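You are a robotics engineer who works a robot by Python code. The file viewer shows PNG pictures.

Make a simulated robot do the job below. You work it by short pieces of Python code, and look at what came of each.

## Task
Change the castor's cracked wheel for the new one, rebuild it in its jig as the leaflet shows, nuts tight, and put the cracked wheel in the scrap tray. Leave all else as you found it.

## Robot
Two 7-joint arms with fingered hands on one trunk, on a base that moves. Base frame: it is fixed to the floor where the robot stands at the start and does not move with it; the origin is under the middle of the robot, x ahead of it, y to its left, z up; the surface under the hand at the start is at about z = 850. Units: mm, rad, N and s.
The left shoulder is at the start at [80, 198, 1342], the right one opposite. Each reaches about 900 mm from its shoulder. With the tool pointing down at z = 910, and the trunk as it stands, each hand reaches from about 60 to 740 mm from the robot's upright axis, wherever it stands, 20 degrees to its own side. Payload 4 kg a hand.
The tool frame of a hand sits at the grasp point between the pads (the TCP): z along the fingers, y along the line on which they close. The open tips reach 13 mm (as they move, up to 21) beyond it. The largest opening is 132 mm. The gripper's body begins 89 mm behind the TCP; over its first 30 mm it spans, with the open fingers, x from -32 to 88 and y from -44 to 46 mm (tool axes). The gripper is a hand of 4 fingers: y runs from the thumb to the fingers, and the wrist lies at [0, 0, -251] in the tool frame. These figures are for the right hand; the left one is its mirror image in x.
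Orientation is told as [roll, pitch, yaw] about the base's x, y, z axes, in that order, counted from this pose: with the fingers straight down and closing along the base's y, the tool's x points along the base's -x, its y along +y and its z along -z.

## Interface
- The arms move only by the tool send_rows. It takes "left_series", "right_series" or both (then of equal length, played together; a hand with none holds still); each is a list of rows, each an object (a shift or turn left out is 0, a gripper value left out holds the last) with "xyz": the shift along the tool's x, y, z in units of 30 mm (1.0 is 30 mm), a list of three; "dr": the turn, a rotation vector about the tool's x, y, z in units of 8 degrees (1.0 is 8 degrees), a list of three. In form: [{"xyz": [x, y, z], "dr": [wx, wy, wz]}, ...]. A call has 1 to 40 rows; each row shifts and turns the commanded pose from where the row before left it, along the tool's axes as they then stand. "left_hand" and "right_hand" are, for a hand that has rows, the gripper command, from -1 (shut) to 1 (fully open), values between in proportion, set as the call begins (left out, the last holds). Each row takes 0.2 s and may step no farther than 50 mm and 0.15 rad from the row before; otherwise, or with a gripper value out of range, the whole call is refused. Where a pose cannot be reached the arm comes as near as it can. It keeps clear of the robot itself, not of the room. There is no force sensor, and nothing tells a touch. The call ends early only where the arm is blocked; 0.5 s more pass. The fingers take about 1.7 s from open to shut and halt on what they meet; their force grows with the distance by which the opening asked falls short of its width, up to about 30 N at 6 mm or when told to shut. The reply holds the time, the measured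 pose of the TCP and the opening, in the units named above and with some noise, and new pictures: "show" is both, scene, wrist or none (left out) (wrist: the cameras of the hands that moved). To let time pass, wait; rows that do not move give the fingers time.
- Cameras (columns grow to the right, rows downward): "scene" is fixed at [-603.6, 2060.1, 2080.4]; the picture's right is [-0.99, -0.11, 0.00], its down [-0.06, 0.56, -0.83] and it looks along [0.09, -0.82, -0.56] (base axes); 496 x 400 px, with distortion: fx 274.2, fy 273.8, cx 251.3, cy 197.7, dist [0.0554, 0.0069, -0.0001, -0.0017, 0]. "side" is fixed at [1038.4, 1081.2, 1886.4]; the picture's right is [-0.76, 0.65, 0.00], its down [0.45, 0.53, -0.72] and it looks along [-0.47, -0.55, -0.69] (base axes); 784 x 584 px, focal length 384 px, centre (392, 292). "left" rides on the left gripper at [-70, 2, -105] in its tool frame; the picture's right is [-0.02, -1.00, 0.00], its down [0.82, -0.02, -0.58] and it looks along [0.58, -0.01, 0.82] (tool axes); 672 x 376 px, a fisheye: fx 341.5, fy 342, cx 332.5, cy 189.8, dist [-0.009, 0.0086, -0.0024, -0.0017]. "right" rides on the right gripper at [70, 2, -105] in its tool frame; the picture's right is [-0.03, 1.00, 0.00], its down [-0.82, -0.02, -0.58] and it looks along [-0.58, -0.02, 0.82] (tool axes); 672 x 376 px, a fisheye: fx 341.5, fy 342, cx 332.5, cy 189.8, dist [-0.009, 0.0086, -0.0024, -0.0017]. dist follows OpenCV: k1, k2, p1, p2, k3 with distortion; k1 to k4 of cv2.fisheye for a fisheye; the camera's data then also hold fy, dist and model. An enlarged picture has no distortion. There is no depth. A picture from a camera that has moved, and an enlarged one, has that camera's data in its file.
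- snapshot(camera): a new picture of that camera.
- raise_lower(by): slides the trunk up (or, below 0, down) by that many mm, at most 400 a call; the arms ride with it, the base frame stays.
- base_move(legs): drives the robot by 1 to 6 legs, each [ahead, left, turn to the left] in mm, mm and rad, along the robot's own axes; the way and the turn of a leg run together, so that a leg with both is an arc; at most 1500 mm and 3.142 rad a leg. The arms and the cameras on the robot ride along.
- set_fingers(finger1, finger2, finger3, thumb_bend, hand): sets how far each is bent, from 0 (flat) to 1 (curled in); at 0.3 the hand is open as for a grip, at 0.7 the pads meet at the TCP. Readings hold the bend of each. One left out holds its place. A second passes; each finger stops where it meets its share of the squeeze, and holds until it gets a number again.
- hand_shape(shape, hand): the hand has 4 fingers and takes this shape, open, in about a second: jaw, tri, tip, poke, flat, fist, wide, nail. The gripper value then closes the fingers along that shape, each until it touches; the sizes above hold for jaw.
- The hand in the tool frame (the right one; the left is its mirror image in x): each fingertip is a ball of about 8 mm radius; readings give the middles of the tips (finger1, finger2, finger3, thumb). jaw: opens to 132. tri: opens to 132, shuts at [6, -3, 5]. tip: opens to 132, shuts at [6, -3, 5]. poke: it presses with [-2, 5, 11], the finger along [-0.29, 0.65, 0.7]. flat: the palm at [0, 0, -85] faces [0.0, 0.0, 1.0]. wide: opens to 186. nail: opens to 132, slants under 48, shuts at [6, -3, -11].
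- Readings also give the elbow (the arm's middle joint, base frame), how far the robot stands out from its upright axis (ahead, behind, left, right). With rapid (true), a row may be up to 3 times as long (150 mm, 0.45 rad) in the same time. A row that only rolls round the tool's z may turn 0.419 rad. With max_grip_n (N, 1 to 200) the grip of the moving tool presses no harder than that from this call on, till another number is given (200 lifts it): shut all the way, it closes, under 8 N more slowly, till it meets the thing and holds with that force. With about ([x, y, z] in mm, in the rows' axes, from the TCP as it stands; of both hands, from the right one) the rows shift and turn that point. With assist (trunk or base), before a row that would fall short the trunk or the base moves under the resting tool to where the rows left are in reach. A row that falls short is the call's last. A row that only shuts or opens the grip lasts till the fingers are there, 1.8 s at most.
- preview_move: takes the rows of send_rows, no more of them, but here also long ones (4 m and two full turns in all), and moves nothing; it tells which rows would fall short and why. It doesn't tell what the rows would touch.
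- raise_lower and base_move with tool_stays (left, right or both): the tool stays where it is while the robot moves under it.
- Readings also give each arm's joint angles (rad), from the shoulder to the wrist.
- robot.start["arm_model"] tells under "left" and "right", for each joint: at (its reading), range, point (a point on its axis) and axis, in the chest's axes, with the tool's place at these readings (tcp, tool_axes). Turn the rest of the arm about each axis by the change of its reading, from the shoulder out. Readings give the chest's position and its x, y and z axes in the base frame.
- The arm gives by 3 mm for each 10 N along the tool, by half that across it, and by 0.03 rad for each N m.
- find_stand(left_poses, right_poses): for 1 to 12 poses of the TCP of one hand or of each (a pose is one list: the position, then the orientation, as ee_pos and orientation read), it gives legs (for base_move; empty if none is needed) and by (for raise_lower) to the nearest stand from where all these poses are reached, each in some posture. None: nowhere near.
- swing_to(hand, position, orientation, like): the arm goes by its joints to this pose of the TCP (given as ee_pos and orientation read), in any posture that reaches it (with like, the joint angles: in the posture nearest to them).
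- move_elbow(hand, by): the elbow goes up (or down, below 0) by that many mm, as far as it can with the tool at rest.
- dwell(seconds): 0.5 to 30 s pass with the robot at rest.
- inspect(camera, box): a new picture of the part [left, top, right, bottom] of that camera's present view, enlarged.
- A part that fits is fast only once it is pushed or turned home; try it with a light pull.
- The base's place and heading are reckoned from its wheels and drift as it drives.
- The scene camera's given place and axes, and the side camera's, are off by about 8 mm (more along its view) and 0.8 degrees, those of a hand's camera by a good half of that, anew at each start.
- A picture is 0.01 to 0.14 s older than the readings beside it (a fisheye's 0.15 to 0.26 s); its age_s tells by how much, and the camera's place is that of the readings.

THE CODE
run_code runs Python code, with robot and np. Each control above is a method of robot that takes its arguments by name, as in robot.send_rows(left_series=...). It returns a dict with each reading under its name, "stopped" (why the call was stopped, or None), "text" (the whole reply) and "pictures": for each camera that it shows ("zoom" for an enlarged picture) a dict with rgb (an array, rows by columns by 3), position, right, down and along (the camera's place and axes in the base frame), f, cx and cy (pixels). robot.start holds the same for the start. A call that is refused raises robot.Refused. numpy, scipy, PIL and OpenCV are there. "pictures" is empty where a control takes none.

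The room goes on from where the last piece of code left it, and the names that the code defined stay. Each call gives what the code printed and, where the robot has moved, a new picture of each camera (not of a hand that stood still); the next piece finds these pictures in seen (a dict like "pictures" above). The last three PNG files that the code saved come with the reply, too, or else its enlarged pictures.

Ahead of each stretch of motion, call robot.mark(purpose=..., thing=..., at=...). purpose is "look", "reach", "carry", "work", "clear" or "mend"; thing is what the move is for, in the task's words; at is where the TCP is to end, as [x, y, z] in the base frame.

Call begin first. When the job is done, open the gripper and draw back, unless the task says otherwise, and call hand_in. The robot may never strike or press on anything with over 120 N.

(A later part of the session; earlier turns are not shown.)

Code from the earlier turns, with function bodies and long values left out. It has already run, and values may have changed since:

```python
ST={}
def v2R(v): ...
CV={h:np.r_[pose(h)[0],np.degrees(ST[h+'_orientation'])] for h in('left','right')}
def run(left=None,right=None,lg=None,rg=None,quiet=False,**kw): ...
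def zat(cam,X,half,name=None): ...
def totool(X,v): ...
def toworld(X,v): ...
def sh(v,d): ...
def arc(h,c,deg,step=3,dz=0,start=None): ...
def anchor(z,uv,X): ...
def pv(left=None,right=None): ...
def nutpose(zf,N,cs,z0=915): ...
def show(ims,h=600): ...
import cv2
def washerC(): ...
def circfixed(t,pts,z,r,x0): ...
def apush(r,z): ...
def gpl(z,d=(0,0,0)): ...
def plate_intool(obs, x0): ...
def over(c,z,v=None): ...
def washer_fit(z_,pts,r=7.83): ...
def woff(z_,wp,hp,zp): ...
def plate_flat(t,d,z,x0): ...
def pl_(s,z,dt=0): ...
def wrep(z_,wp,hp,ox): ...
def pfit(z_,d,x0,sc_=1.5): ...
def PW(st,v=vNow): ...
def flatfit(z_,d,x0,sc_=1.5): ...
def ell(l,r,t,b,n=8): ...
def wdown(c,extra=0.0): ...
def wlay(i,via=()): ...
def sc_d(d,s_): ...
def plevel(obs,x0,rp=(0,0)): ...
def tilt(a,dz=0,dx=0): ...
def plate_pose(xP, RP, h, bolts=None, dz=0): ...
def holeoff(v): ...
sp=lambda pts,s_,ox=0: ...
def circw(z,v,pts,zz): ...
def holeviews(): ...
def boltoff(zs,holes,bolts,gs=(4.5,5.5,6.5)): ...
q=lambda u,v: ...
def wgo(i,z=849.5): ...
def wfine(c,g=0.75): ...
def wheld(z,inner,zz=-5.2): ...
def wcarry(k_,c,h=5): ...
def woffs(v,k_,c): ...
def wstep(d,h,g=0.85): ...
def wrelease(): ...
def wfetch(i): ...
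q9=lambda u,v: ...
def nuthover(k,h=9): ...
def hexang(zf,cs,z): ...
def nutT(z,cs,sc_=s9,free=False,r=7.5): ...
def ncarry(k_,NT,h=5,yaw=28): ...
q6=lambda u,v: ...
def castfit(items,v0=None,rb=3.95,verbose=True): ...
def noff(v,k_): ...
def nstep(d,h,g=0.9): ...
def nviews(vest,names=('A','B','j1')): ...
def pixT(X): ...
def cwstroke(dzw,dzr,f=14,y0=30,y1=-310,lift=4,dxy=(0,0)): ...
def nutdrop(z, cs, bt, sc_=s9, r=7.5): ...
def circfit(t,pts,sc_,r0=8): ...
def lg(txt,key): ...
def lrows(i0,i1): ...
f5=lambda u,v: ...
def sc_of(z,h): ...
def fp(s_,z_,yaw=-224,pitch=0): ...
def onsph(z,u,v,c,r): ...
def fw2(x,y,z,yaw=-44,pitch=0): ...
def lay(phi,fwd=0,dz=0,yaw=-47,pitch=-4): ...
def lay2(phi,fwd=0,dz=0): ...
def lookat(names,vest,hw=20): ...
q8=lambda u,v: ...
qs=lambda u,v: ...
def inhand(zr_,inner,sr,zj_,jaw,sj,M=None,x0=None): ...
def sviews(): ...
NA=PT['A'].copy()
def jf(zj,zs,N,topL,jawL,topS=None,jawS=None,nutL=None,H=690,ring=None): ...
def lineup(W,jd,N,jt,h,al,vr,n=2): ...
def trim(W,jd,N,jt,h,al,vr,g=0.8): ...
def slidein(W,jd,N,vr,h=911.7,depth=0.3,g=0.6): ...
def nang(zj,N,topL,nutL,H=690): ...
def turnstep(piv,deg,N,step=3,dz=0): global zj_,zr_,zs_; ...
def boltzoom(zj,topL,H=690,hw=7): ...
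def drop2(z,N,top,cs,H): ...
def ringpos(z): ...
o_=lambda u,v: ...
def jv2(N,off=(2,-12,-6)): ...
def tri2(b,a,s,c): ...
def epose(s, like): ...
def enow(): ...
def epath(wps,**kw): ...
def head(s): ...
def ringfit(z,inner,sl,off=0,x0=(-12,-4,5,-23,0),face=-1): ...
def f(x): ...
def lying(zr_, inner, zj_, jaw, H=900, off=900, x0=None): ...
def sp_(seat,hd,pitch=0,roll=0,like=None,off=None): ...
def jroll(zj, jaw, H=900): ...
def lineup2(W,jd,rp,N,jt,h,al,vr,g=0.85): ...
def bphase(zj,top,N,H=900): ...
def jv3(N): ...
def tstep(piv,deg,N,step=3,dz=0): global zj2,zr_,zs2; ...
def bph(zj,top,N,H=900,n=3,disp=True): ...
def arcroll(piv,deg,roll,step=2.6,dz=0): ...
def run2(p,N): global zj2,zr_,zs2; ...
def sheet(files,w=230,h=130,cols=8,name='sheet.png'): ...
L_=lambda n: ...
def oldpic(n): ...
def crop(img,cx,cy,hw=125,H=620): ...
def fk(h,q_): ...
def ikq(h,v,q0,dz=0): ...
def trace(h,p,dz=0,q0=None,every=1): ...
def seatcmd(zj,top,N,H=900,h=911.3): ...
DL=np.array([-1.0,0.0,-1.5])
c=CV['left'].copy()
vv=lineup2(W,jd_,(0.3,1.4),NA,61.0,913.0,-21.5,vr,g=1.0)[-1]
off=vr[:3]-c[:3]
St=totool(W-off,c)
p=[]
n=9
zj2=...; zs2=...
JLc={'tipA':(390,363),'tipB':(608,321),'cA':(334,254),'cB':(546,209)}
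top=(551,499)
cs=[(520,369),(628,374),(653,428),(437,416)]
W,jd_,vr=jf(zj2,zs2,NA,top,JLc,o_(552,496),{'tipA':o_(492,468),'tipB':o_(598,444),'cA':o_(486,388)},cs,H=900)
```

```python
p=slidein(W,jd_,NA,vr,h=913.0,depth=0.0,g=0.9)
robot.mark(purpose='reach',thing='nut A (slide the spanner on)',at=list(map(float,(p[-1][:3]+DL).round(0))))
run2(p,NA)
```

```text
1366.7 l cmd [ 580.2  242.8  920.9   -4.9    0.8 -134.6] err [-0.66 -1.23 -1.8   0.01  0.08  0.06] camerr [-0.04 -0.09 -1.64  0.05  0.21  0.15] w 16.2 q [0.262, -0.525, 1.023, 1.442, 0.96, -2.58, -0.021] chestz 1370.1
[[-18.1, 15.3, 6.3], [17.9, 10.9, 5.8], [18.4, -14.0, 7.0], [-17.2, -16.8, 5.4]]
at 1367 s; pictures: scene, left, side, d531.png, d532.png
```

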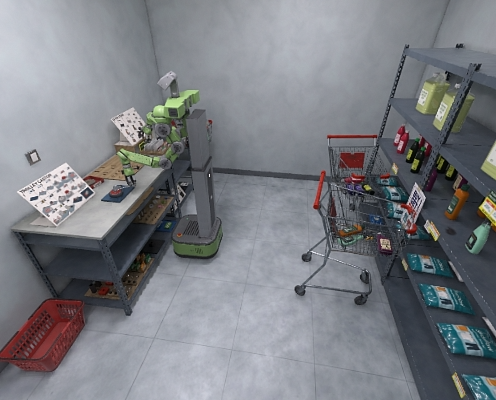

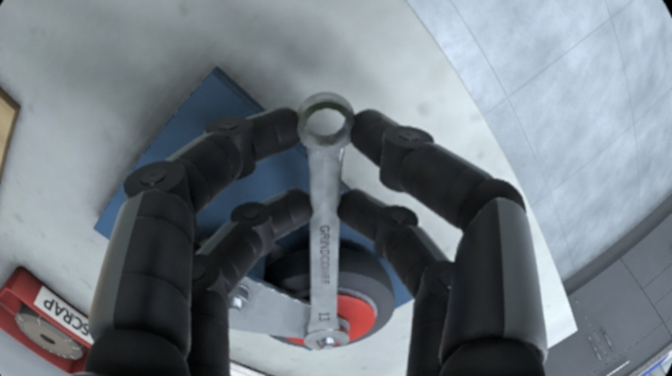

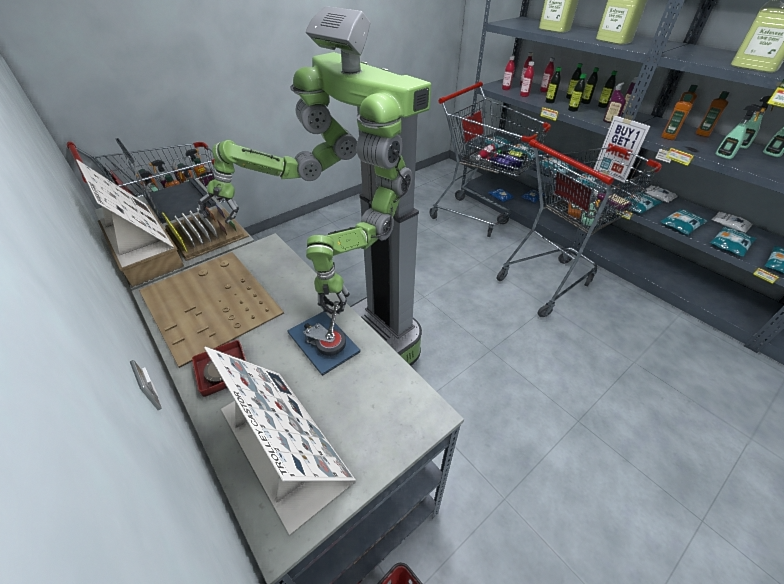

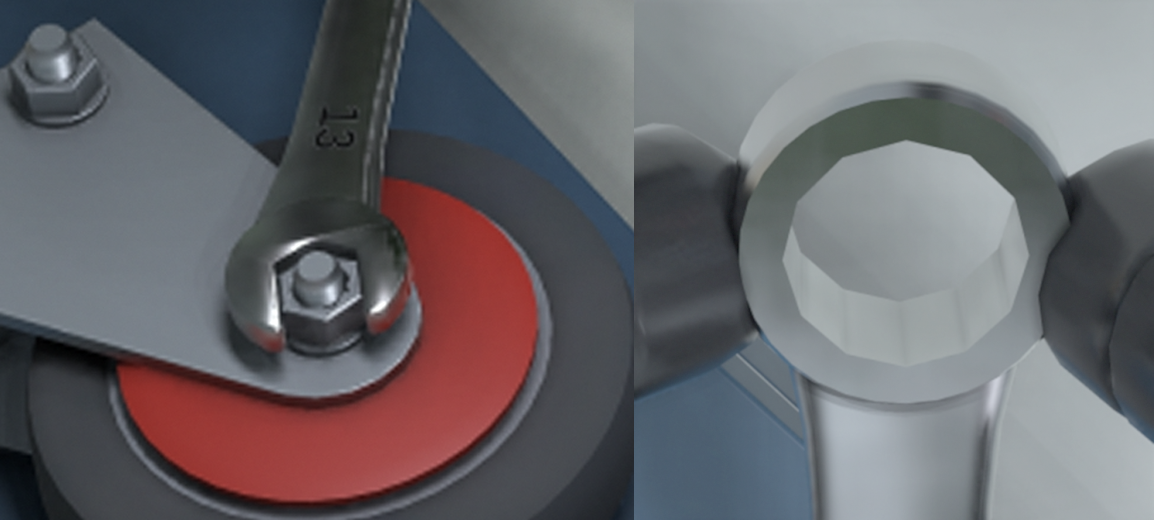

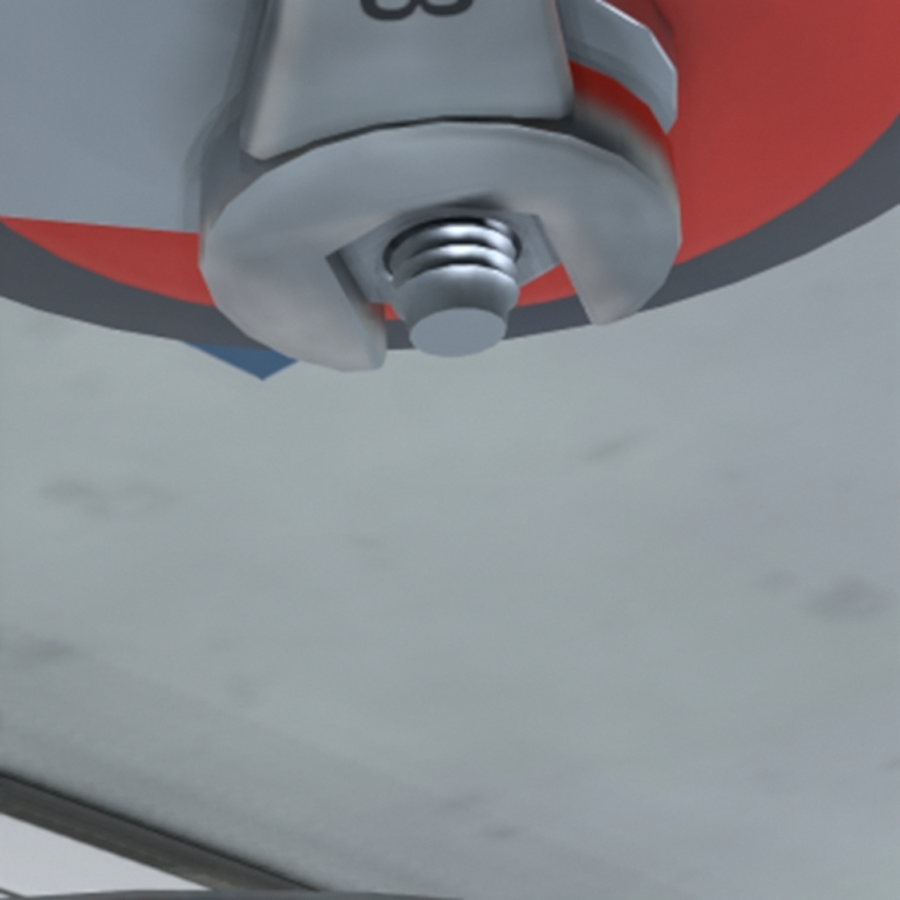

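```python
pivA=seatcmd(zj2,(458,332),NA,h=913.0);print(NA-pivA)
c=CV['left'].copy();c1=sh(c,np.array([0,0,-1.5]))
p=[c1]+arc('left',pivA,-16,2.0,dz=-1.0,start=c1)
robot.mark(purpose='work',thing='nut A (tighten with the spanner)',at=list(map(float,(p[-1][:3]+DL).round(0))))
run2(p,NA)
```

```text
bolt top in tool [129.5  -5.2   0.5] model [130.2  -6.1  -0.8]
[-0.887  0.735 -2.517]
1369.3 l cmd [ 557.1  270.6  918.4   -4.9    0.8 -150.6] err [-0.4   0.02 -0.9   0.07 -0.14  0.08] camerr [ 1.16 -0.64 -1.88  0.03 -0.22  0.2 ] w 16.1 q [0.365, -0.534, 0.927, 1.573, 0.953, -2.576, -0.407] chestz 1370.1
[[-18.1, 15.3, 6.3], [17.9, 10.9, 5.8], [18.4, -14.0, 7.0], [-17.2, -16.8, 5.4]]
at 1369 s; pictures: scene, left, side, d533.png, d534.png
```

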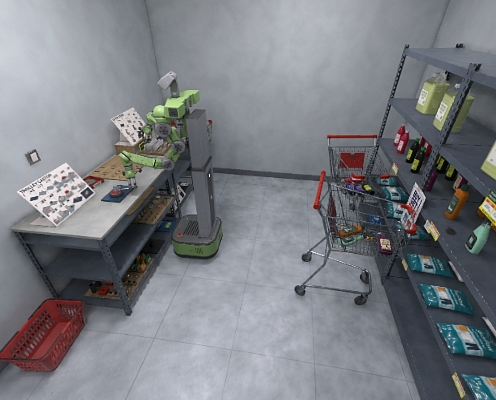

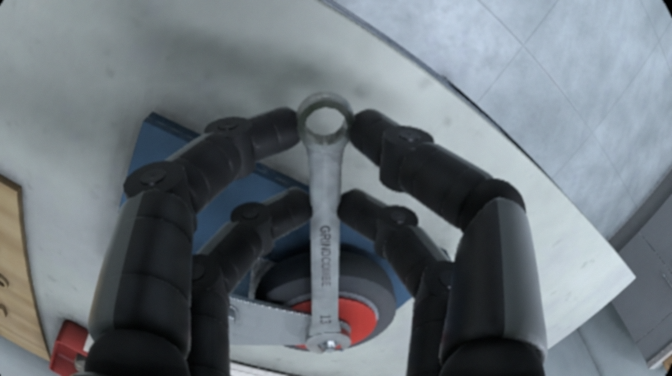

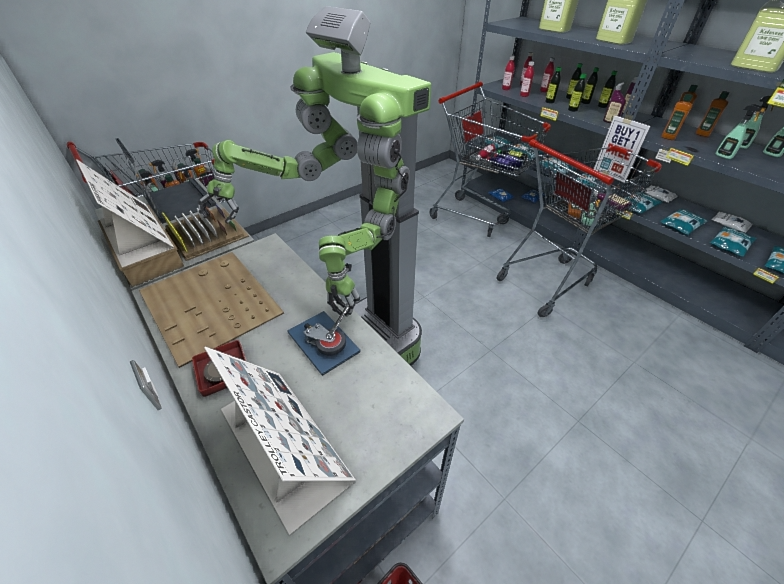

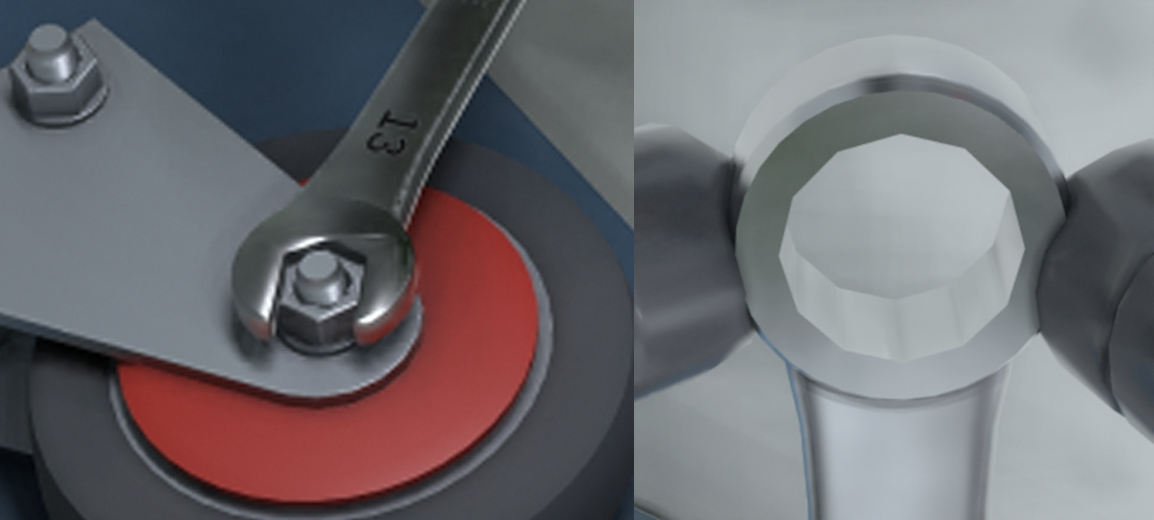

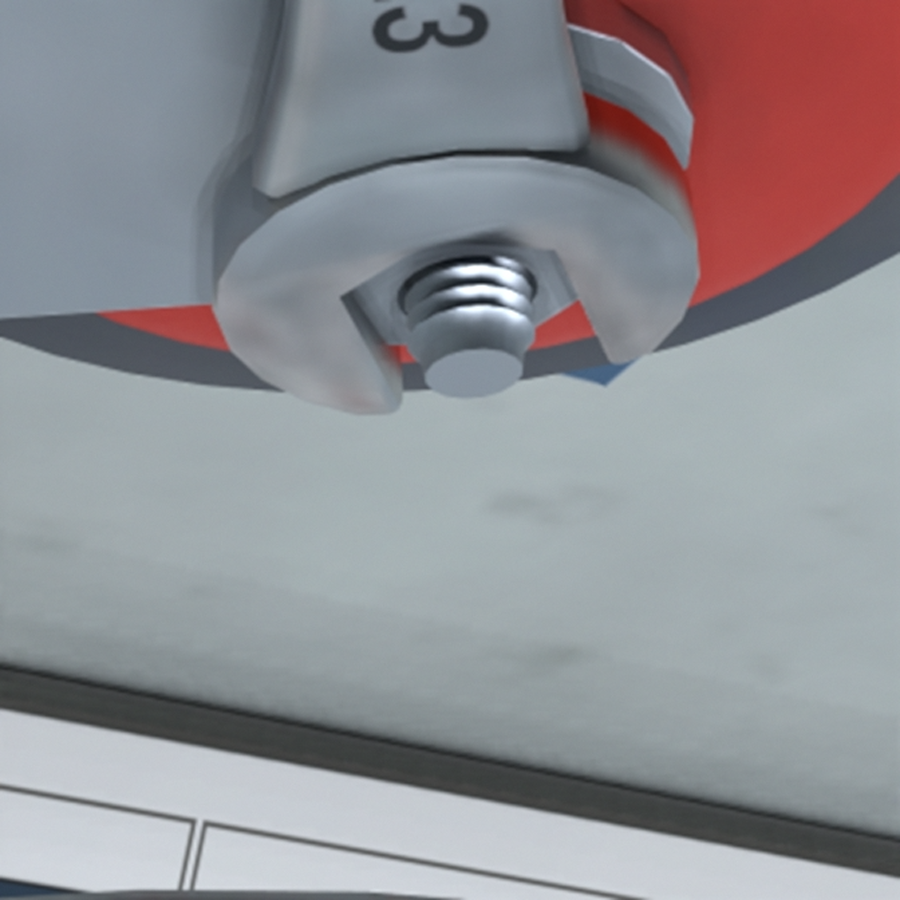

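```python
top=(473,373)
for i in range(2): bph(zj2,top,NA,disp=(i==0))
```

```text
bolt phase (np.float64(0.28), np.float64(19.3), array([241., 239.]))
bolt phase (np.float64(0.3), np.float64(19.5), array([241., 239.]))
at 1369 s; pictures: d535.png
```

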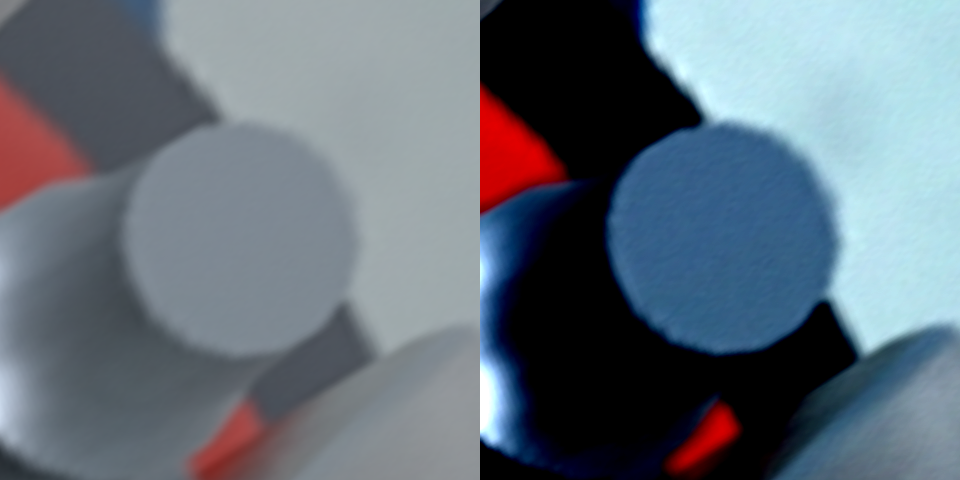

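```python
c=CV['left'].copy()
p=arc('left',pivA,-10,2.0,dz=-0.7)
run2(p,NA)
```

```text
1370.7 l cmd [ 546.9  290.8  917.7   -4.9    0.8 -160.6] err [-2.44 -2.27 -1.4   0.24 -0.2   0.05] camerr [-0.14 -0.77 -1.8   0.18 -0.22  0.09] w 16.2 q [0.443, -0.518, 0.862, 1.639, 0.955, -2.569, -0.665] chestz 1370.1
[[-18.1, 15.3, 6.3], [17.9, 10.9, 5.8], [18.2, -12.9, 6.0], [-17.7, -15.8, 5.3]]
at 1371 s; pictures: scene, left, side, d536.png, d537.png
```

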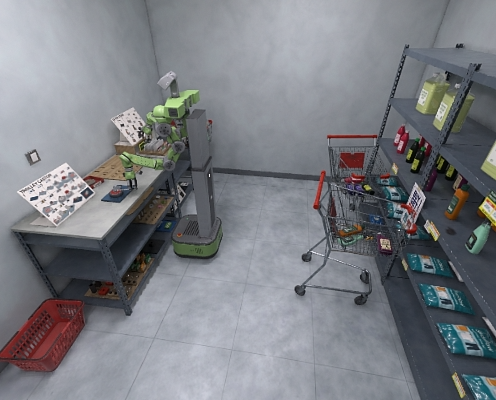

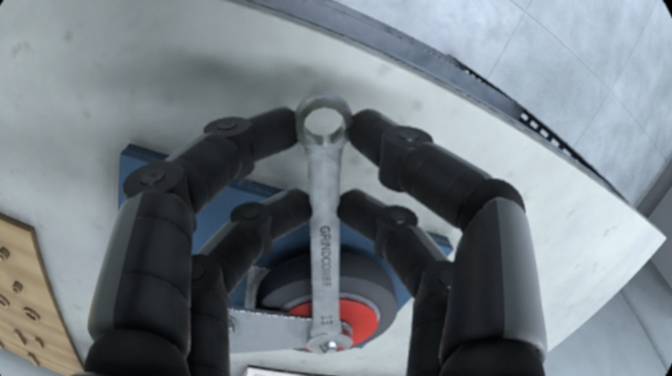

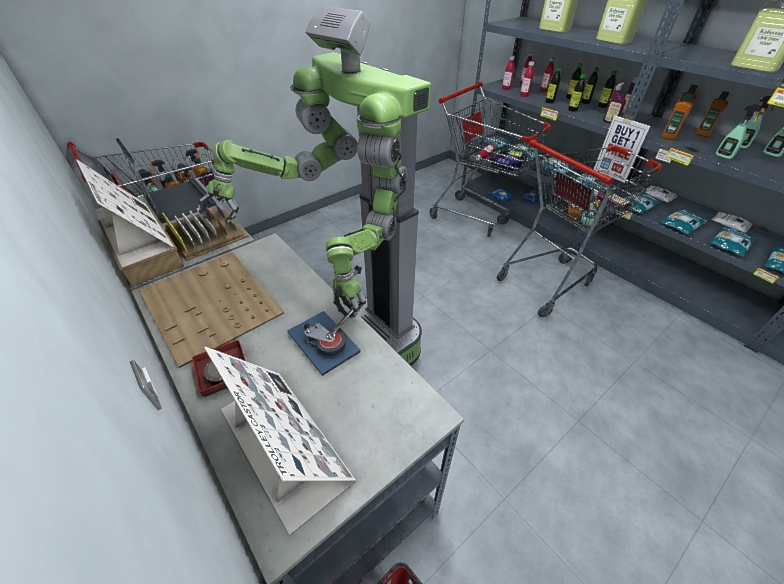

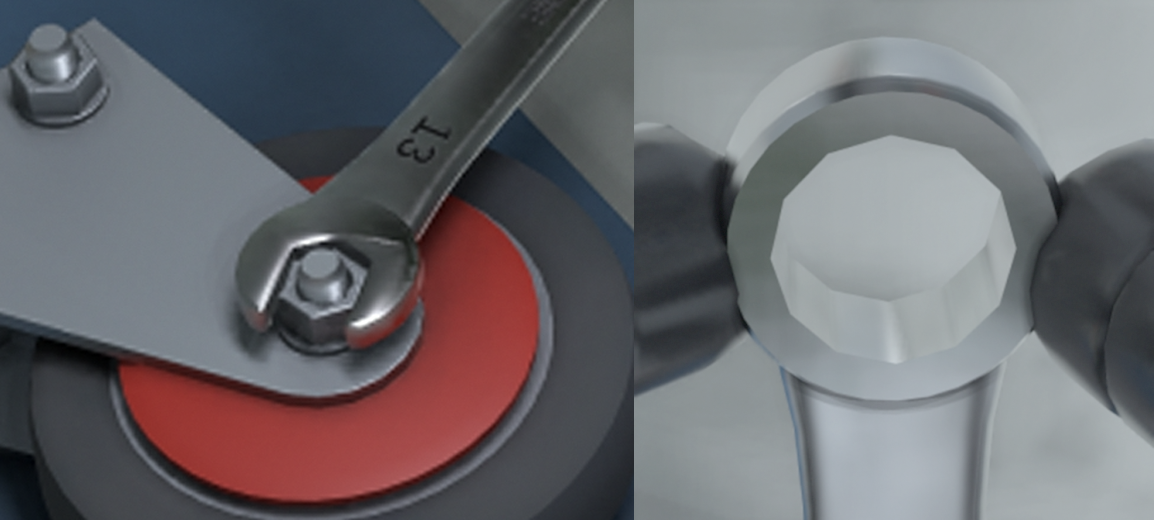

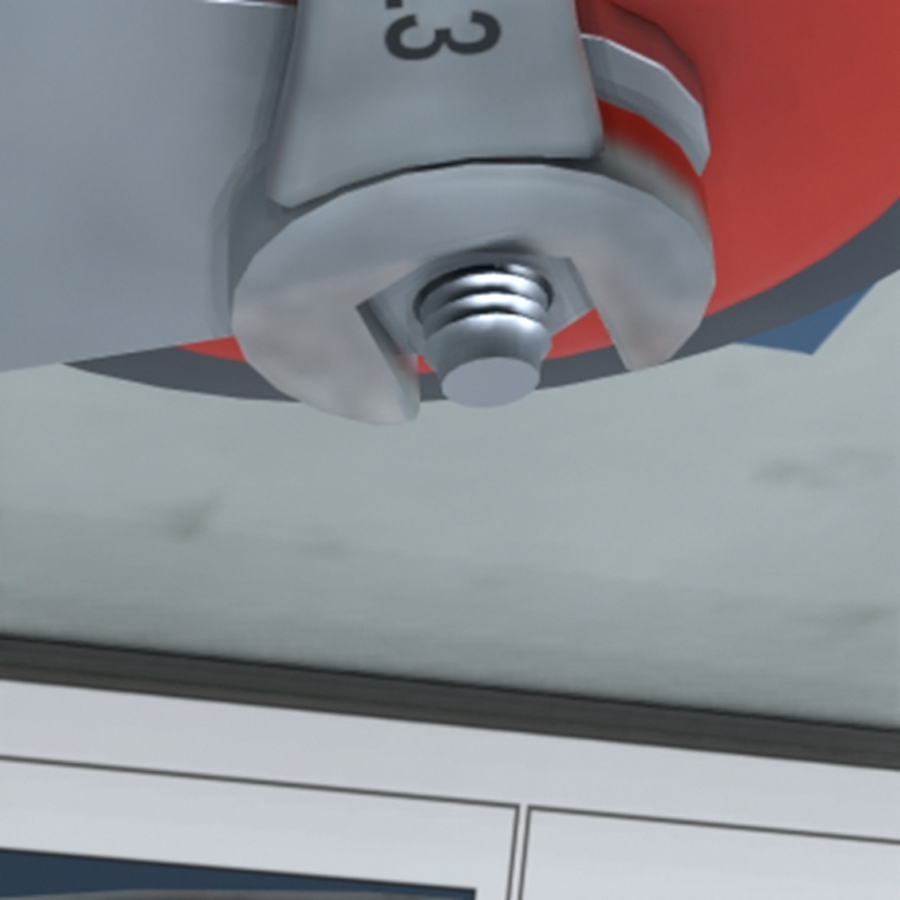

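```python
top=(489,382)
for i in range(2): bph(zj2,top,NA,disp=(i==0))
pv2=seatcmd(zj2,top,NA,h=913.0);print(NA-pv2)
```

```text
bolt phase (np.float64(0.37), np.float64(13.9), array([240., 238.]))
bolt phase (np.float64(0.36), np.float64(14.3), array([240., 238.]))
bolt top in tool [130.8  -7.1  -1.9] model [130.2  -6.1  -0.8]
[-1.434 -1.29  -1.875]
at 1371 s; pictures: d538.png
```

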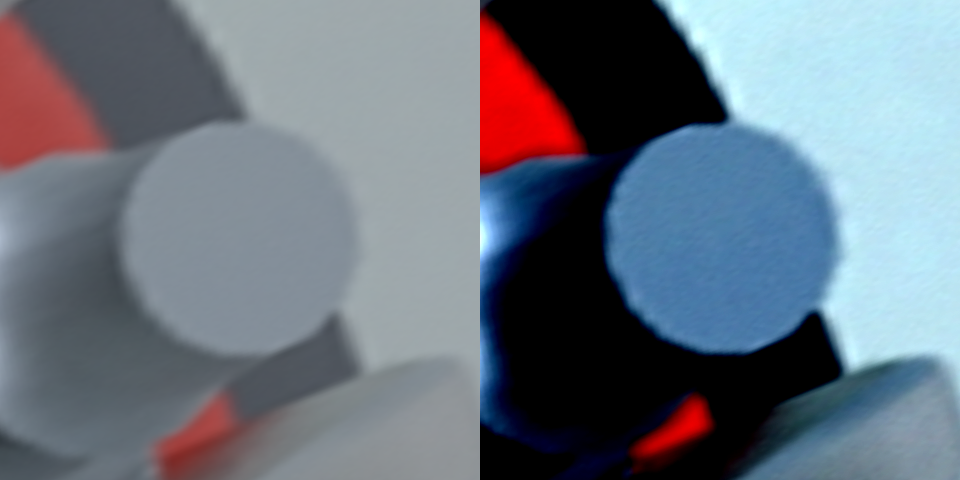

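```python
pivA=(pivA+pv2)/2
p=arc('left',pivA,-14,2.0,dz=-0.5)
run2(p,NA)
```

```text
1372.6 l cmd [ 538.7  321.4  917.2   -4.9    0.8 -174.6] err [-0.58 -1.42 -1.5   0.24 -0.26  0.53] camerr [-0.08 -0.37 -2.35  0.26 -0.33  0.39] w 16.8 q [0.552, -0.456, 0.777, 1.681, 0.958, -2.56, -1.016] chestz 1370.1
[[-18.1, 15.3, 6.3], [18.2, 11.9, 4.9], [18.2, -12.9, 6.0], [-17.9, -16.8, 4.4]]
at 1373 s; pictures: scene, left, side, d539.png, d540.png
```

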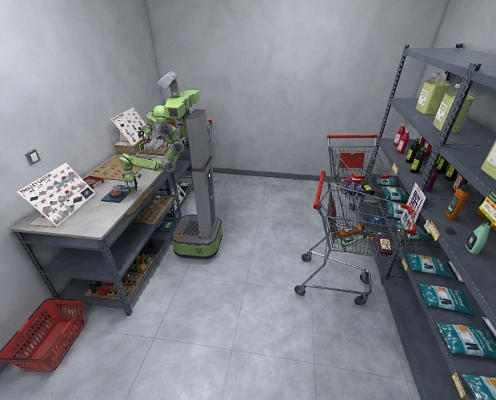

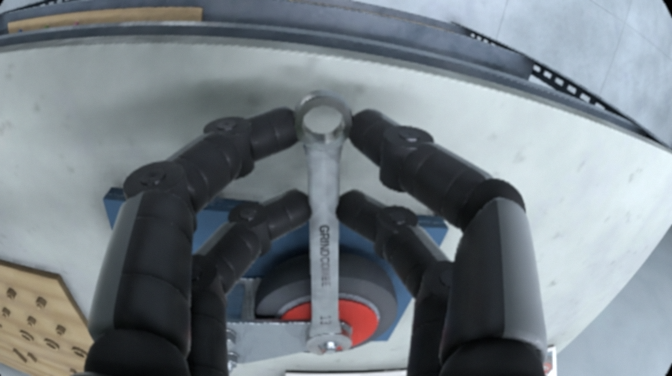

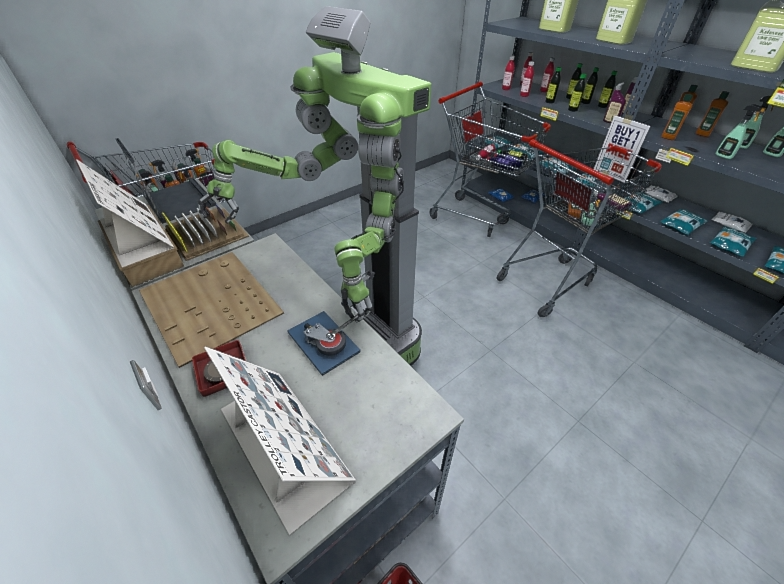

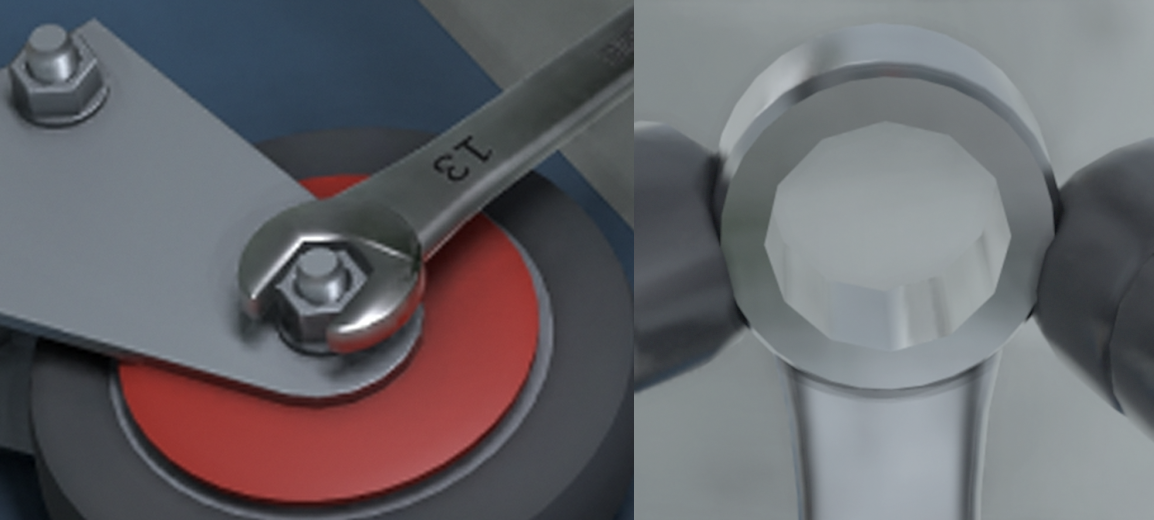

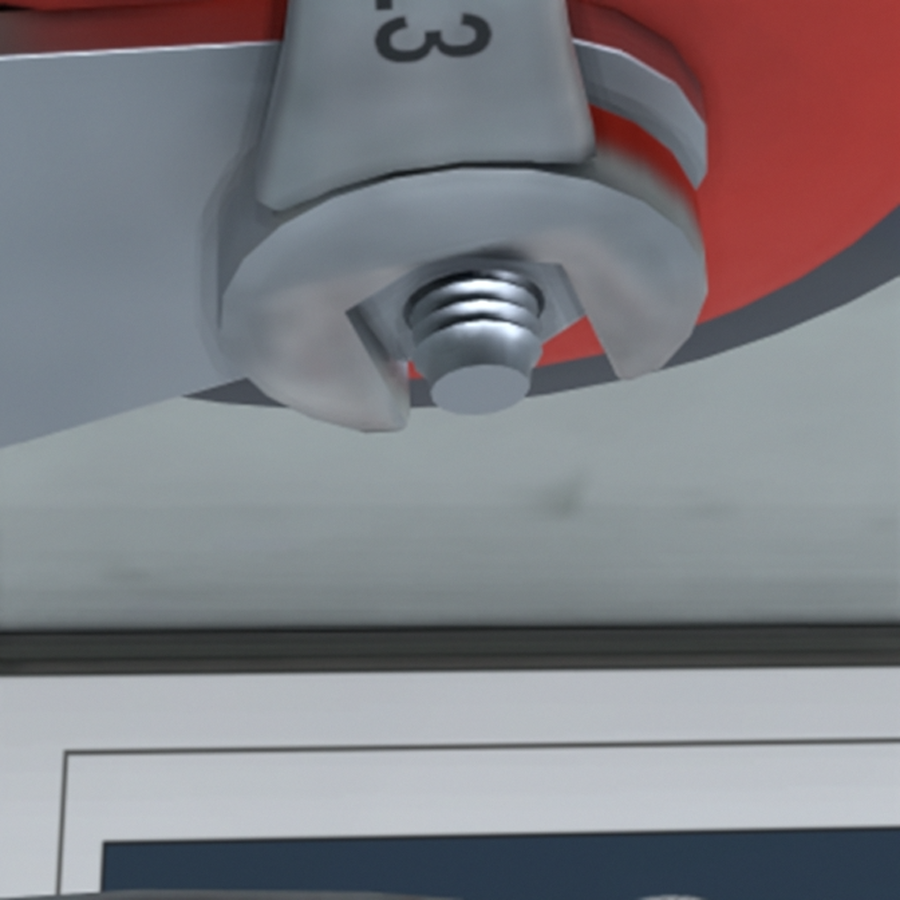

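```python
top=(480,389)
for i in range(2): bph(zj2,top,NA,disp=(i==0))
pv2=seatcmd(zj2,top,NA,h=913.0);print(NA-pv2)
```

```text
bolt phase (np.float64(0.27), np.float64(5.3), array([242., 241.]))
bolt phase (np.float64(0.3), np.float64(4.8), array([242., 241.]))
bolt top in tool [130.9  -6.6  -2.2] model [130.2  -6.1  -0.8]
[-1.906 -0.649 -1.669]
at 1373 s; pictures: d541.png
```

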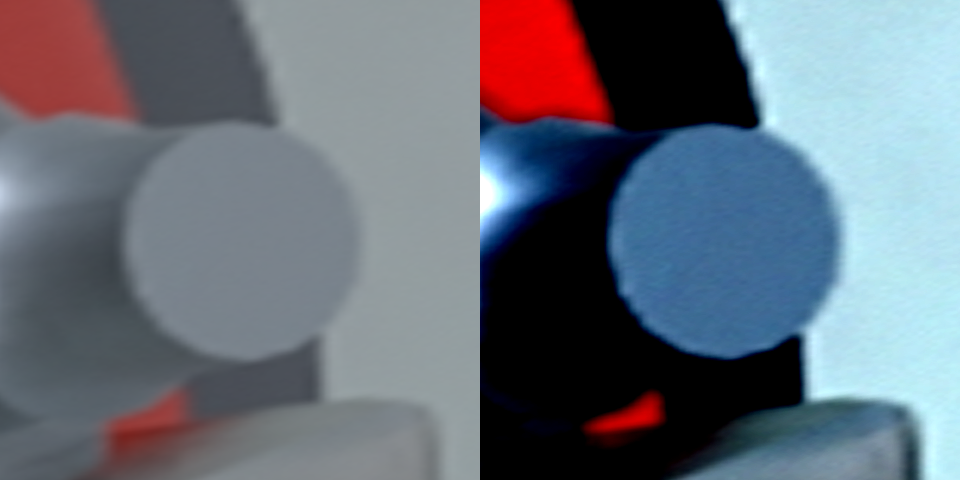

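```python
zs3=zat('side',NA+np.array([0,0,-5]),4);show([zs3['rgb']],900)
```

```text
at 1373 s; pictures: d542.png
```

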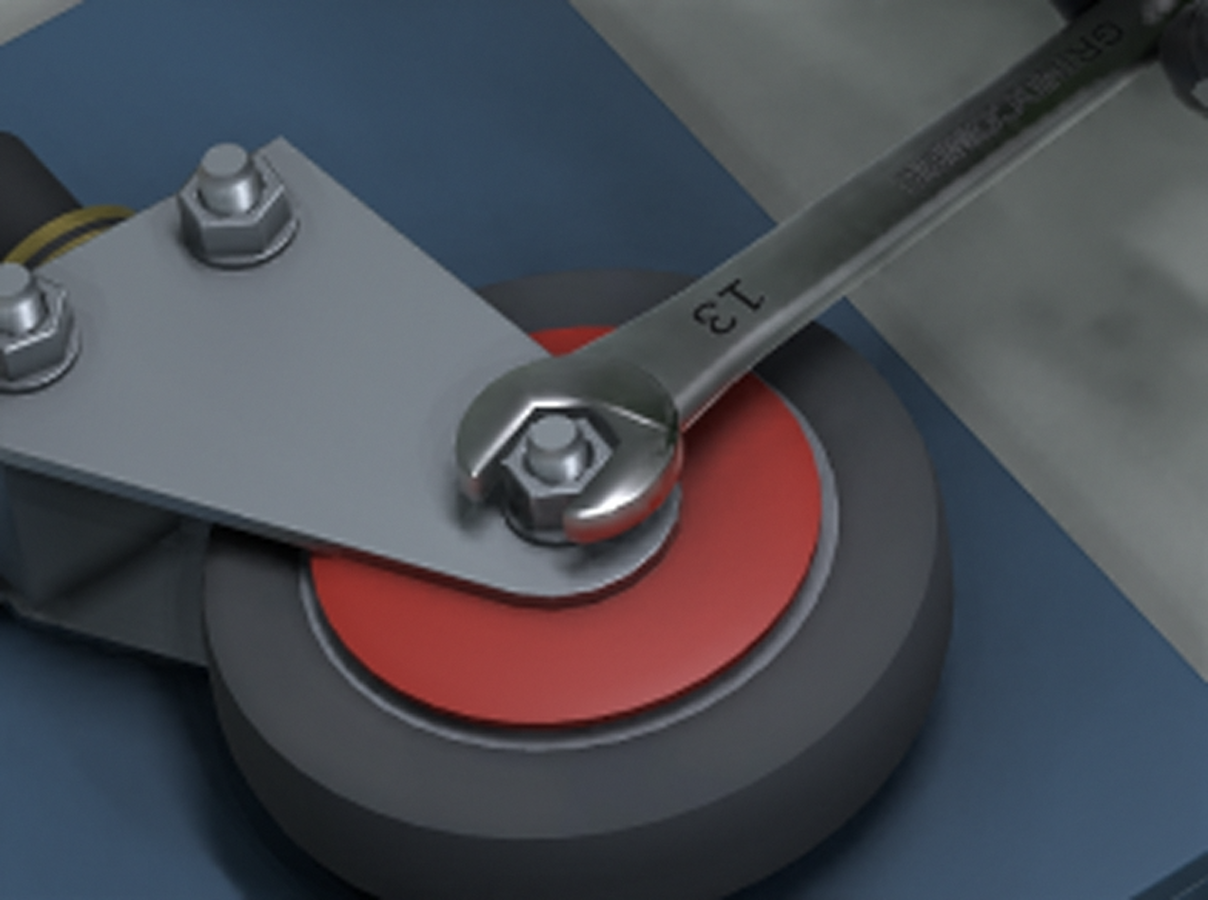

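```python
def sang(zs,N,top,cs,H=900):
    s_=H/zs['rgb'].shape[0];a=anchor(zs,(top[0]/s_,top[1]/s_),N);r=nutpose(a,N,[(u/s_,v/s_) for u,v in cs]);print('side nut z,ang,res',*r);return r
sang(zs3,NA,(553,433),[(503,461),(534,497),(586,492),(612,452)]);
zsx=zs2
```

```text
anchor side [ 0.2  0.1 -0.2]
side nut z,ang,res 915.12 27.3 2.8
at 1373 s; pictures: none, as the robot has not moved
```

```python
pivA=NA-np.array([-1.3,-0.7,-1.9])
p=arc('left',pivA,-18,2.0,dz=-0.3)
run2(p,NA)
```

```text
1375.1 l cmd [ 539.2  362.2  916.9   -4.9    0.8 -192.6] err [-1.5  -0.63 -2.9   0.3   0.08  0.41] camerr [ 0.98  0.71 -2.74  0.17 -0.09  0.41] w 15.5 q [0.674, -0.337, 0.677, 1.681, 0.976, -2.543, -1.452] chestz 1370.1
[[-17.8, 13.9, 5.6], [17.9, 10.8, 5.7], [17.5, -13.7, 6.3], [-18.5, -16.7, 5.1]]
at 1375 s; pictures: scene, left, side, d543.png, d544.png
```

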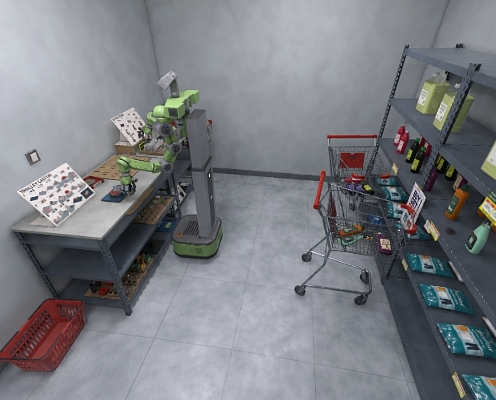

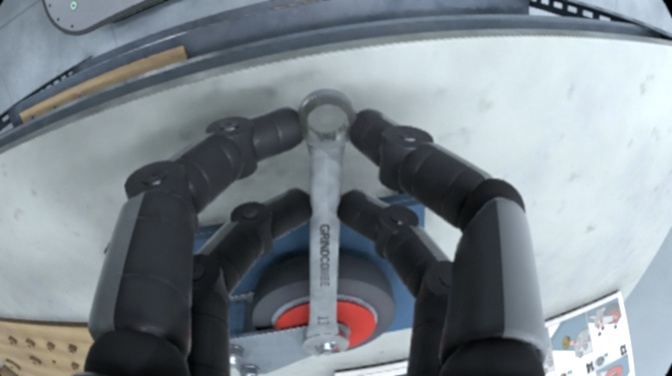

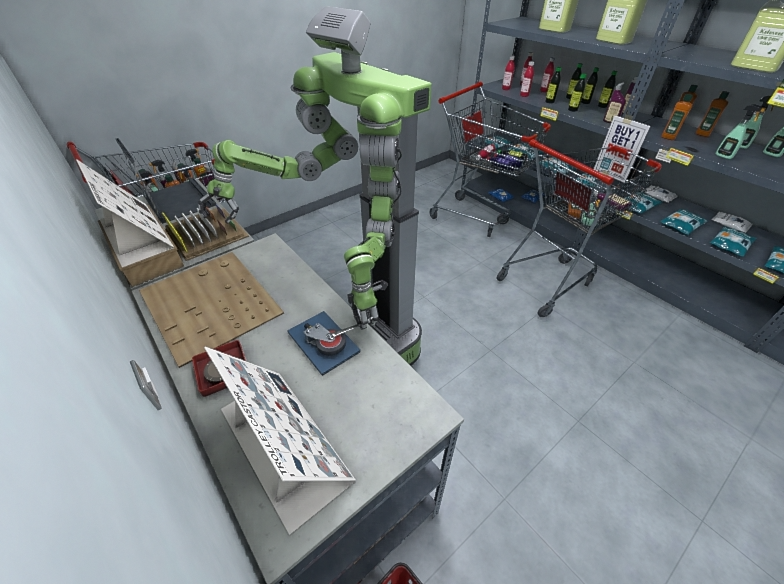

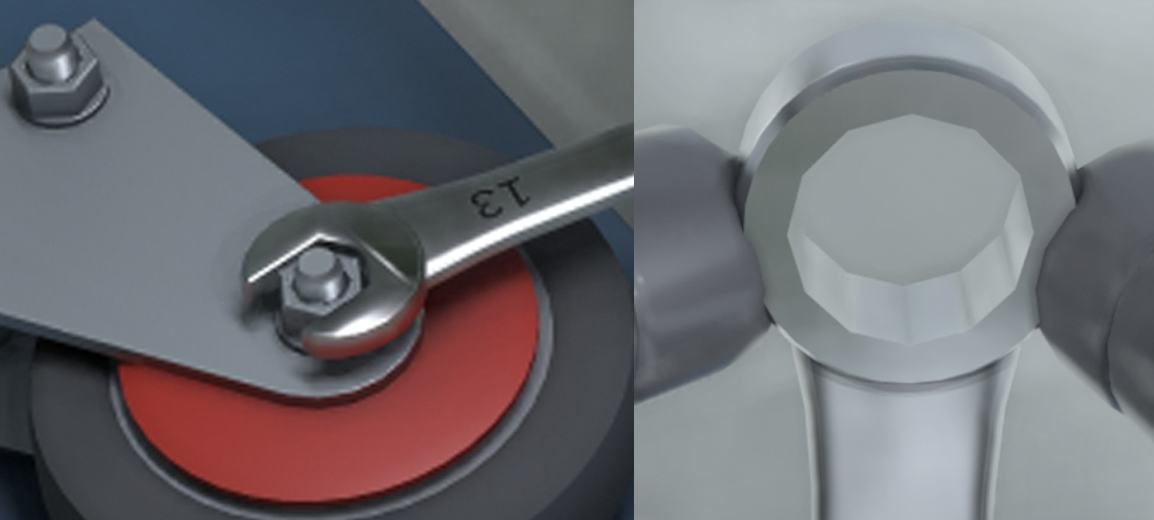

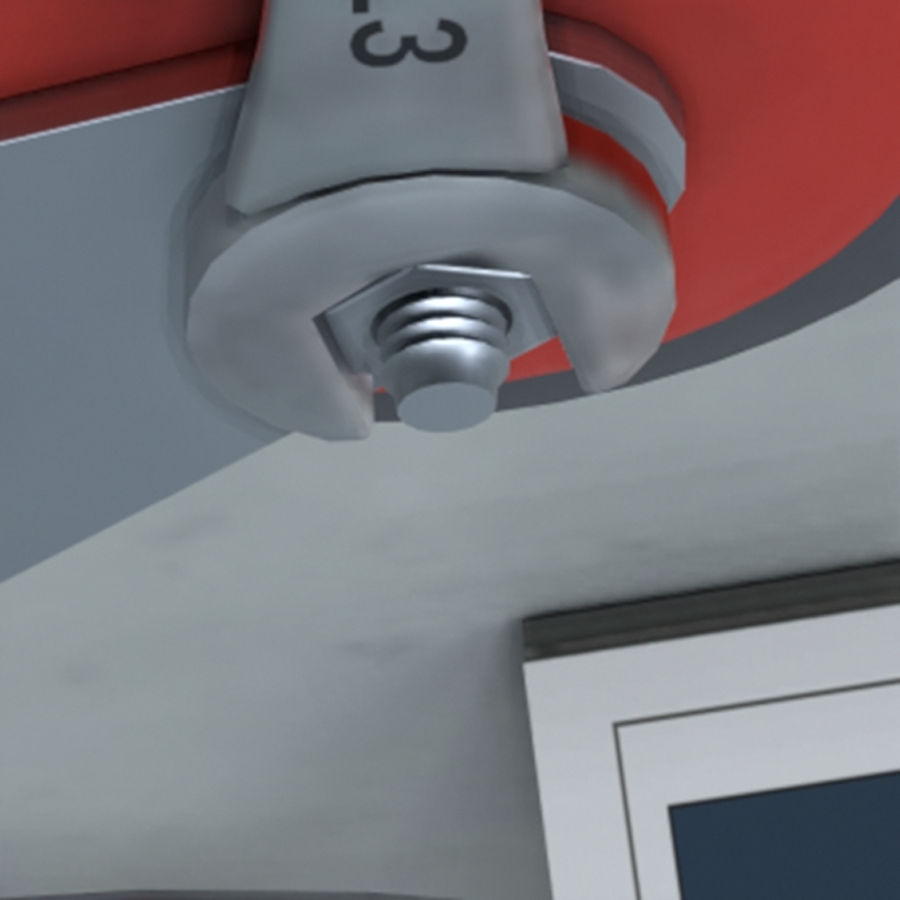

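```python
top=(446,406)
for i in range(2): bph(zj2,top,NA,disp=False)
cs=[(421,266),(528,278),(556,334),(329,319)]
nang(zj2,NA,top,cs,H=900);drop2(zj2,NA,top,cs,900)
pv2=seatcmd(zj2,top,NA,h=912.3);print(NA-pv2)
```

```text
bolt phase (np.float64(0.28), np.float64(21.4), array([245., 240.]))
bolt phase (np.float64(0.3), np.float64(21.6), array([245., 240.]))
nut z, angle, res 915.25 0.8 4.3
drop 4.9 ang 0.6 range 231.3 222.7 res 3.8
bolt top in tool [131.1  -4.6  -3.2] model [130.2  -6.1  -1.5]
[-1.556  1.634 -2.17 ]
at 1375 s; pictures: 5046_zoom.png, 5049_zoom.png, 5052_zoom.png
```

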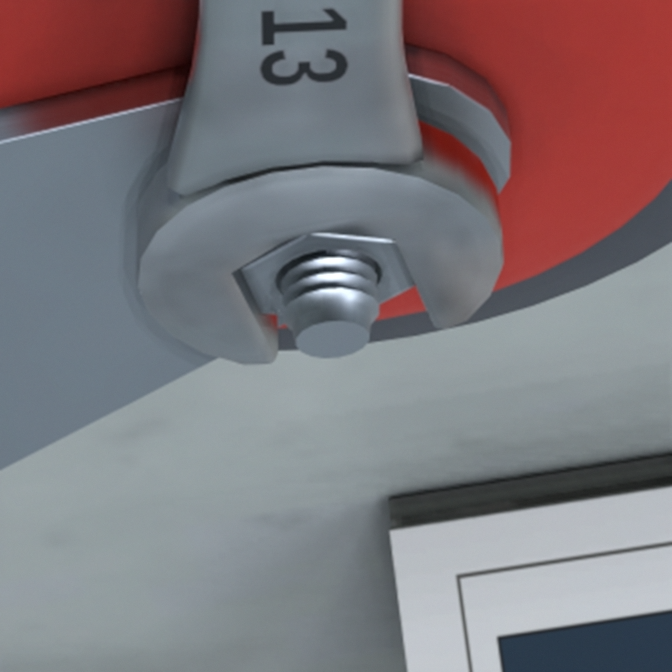

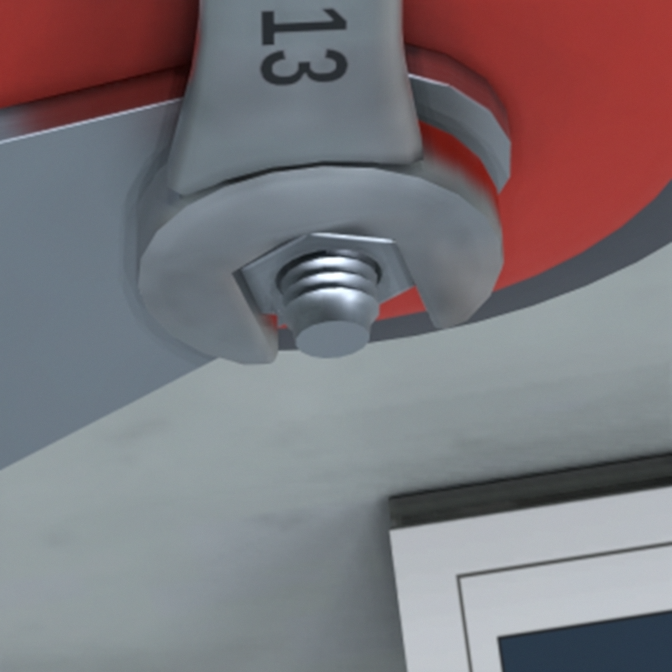

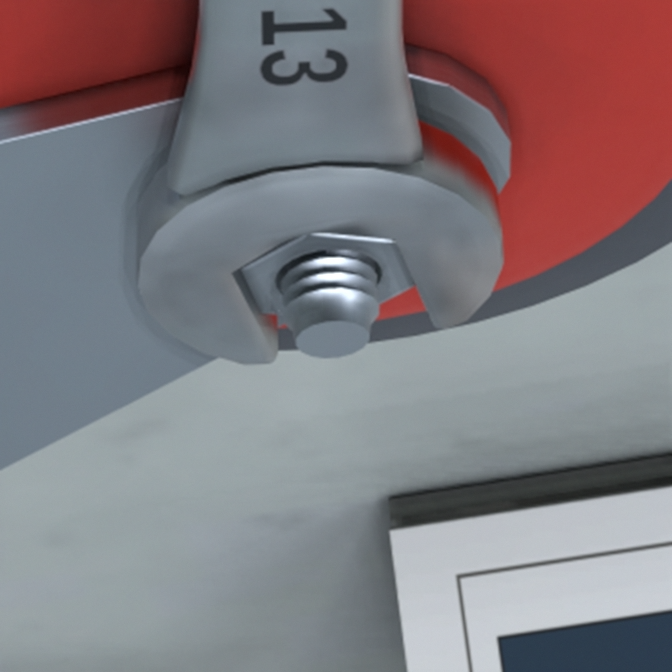

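```python
import linecache
ks=sorted([k_ for k_ in linecache.cache if k_.startswith('code')],key=lambda s:int(s[4:]))
import os,glob
from PIL import Image
d0=os.getcwd();print(d0)
fs=['d508','d510','d512','d515','d518','d522'];tops=[(460,515),(465,441),(488,511),(525,494),(519,470),(526,504)]
ims=[]
for f,t in zip(fs,tops):
    fn=f+'.png' if os.path.exists(f+'.png') else glob.glob('/workdir/**/'+f+'.png',recursive=True)[0]
    im=np.array(Image.open(fn).convert('RGB'));ims.append(cv2.resize(im[t[1]-200:t[1]+45,t[0]-90:t[0]+60],None,fx=2,fy=2,interpolation=cv2.INTER_CUBIC))
show([np.hstack(ims)],490)
hit=[k_ for k_ in ks if any(('groove' in l or 'pitches' in l) for l in linecache.cache[k_][2])];print(hit)
```

```text
/workdir/runs/start0
[]
at 1375 s; pictures: d545.png
```

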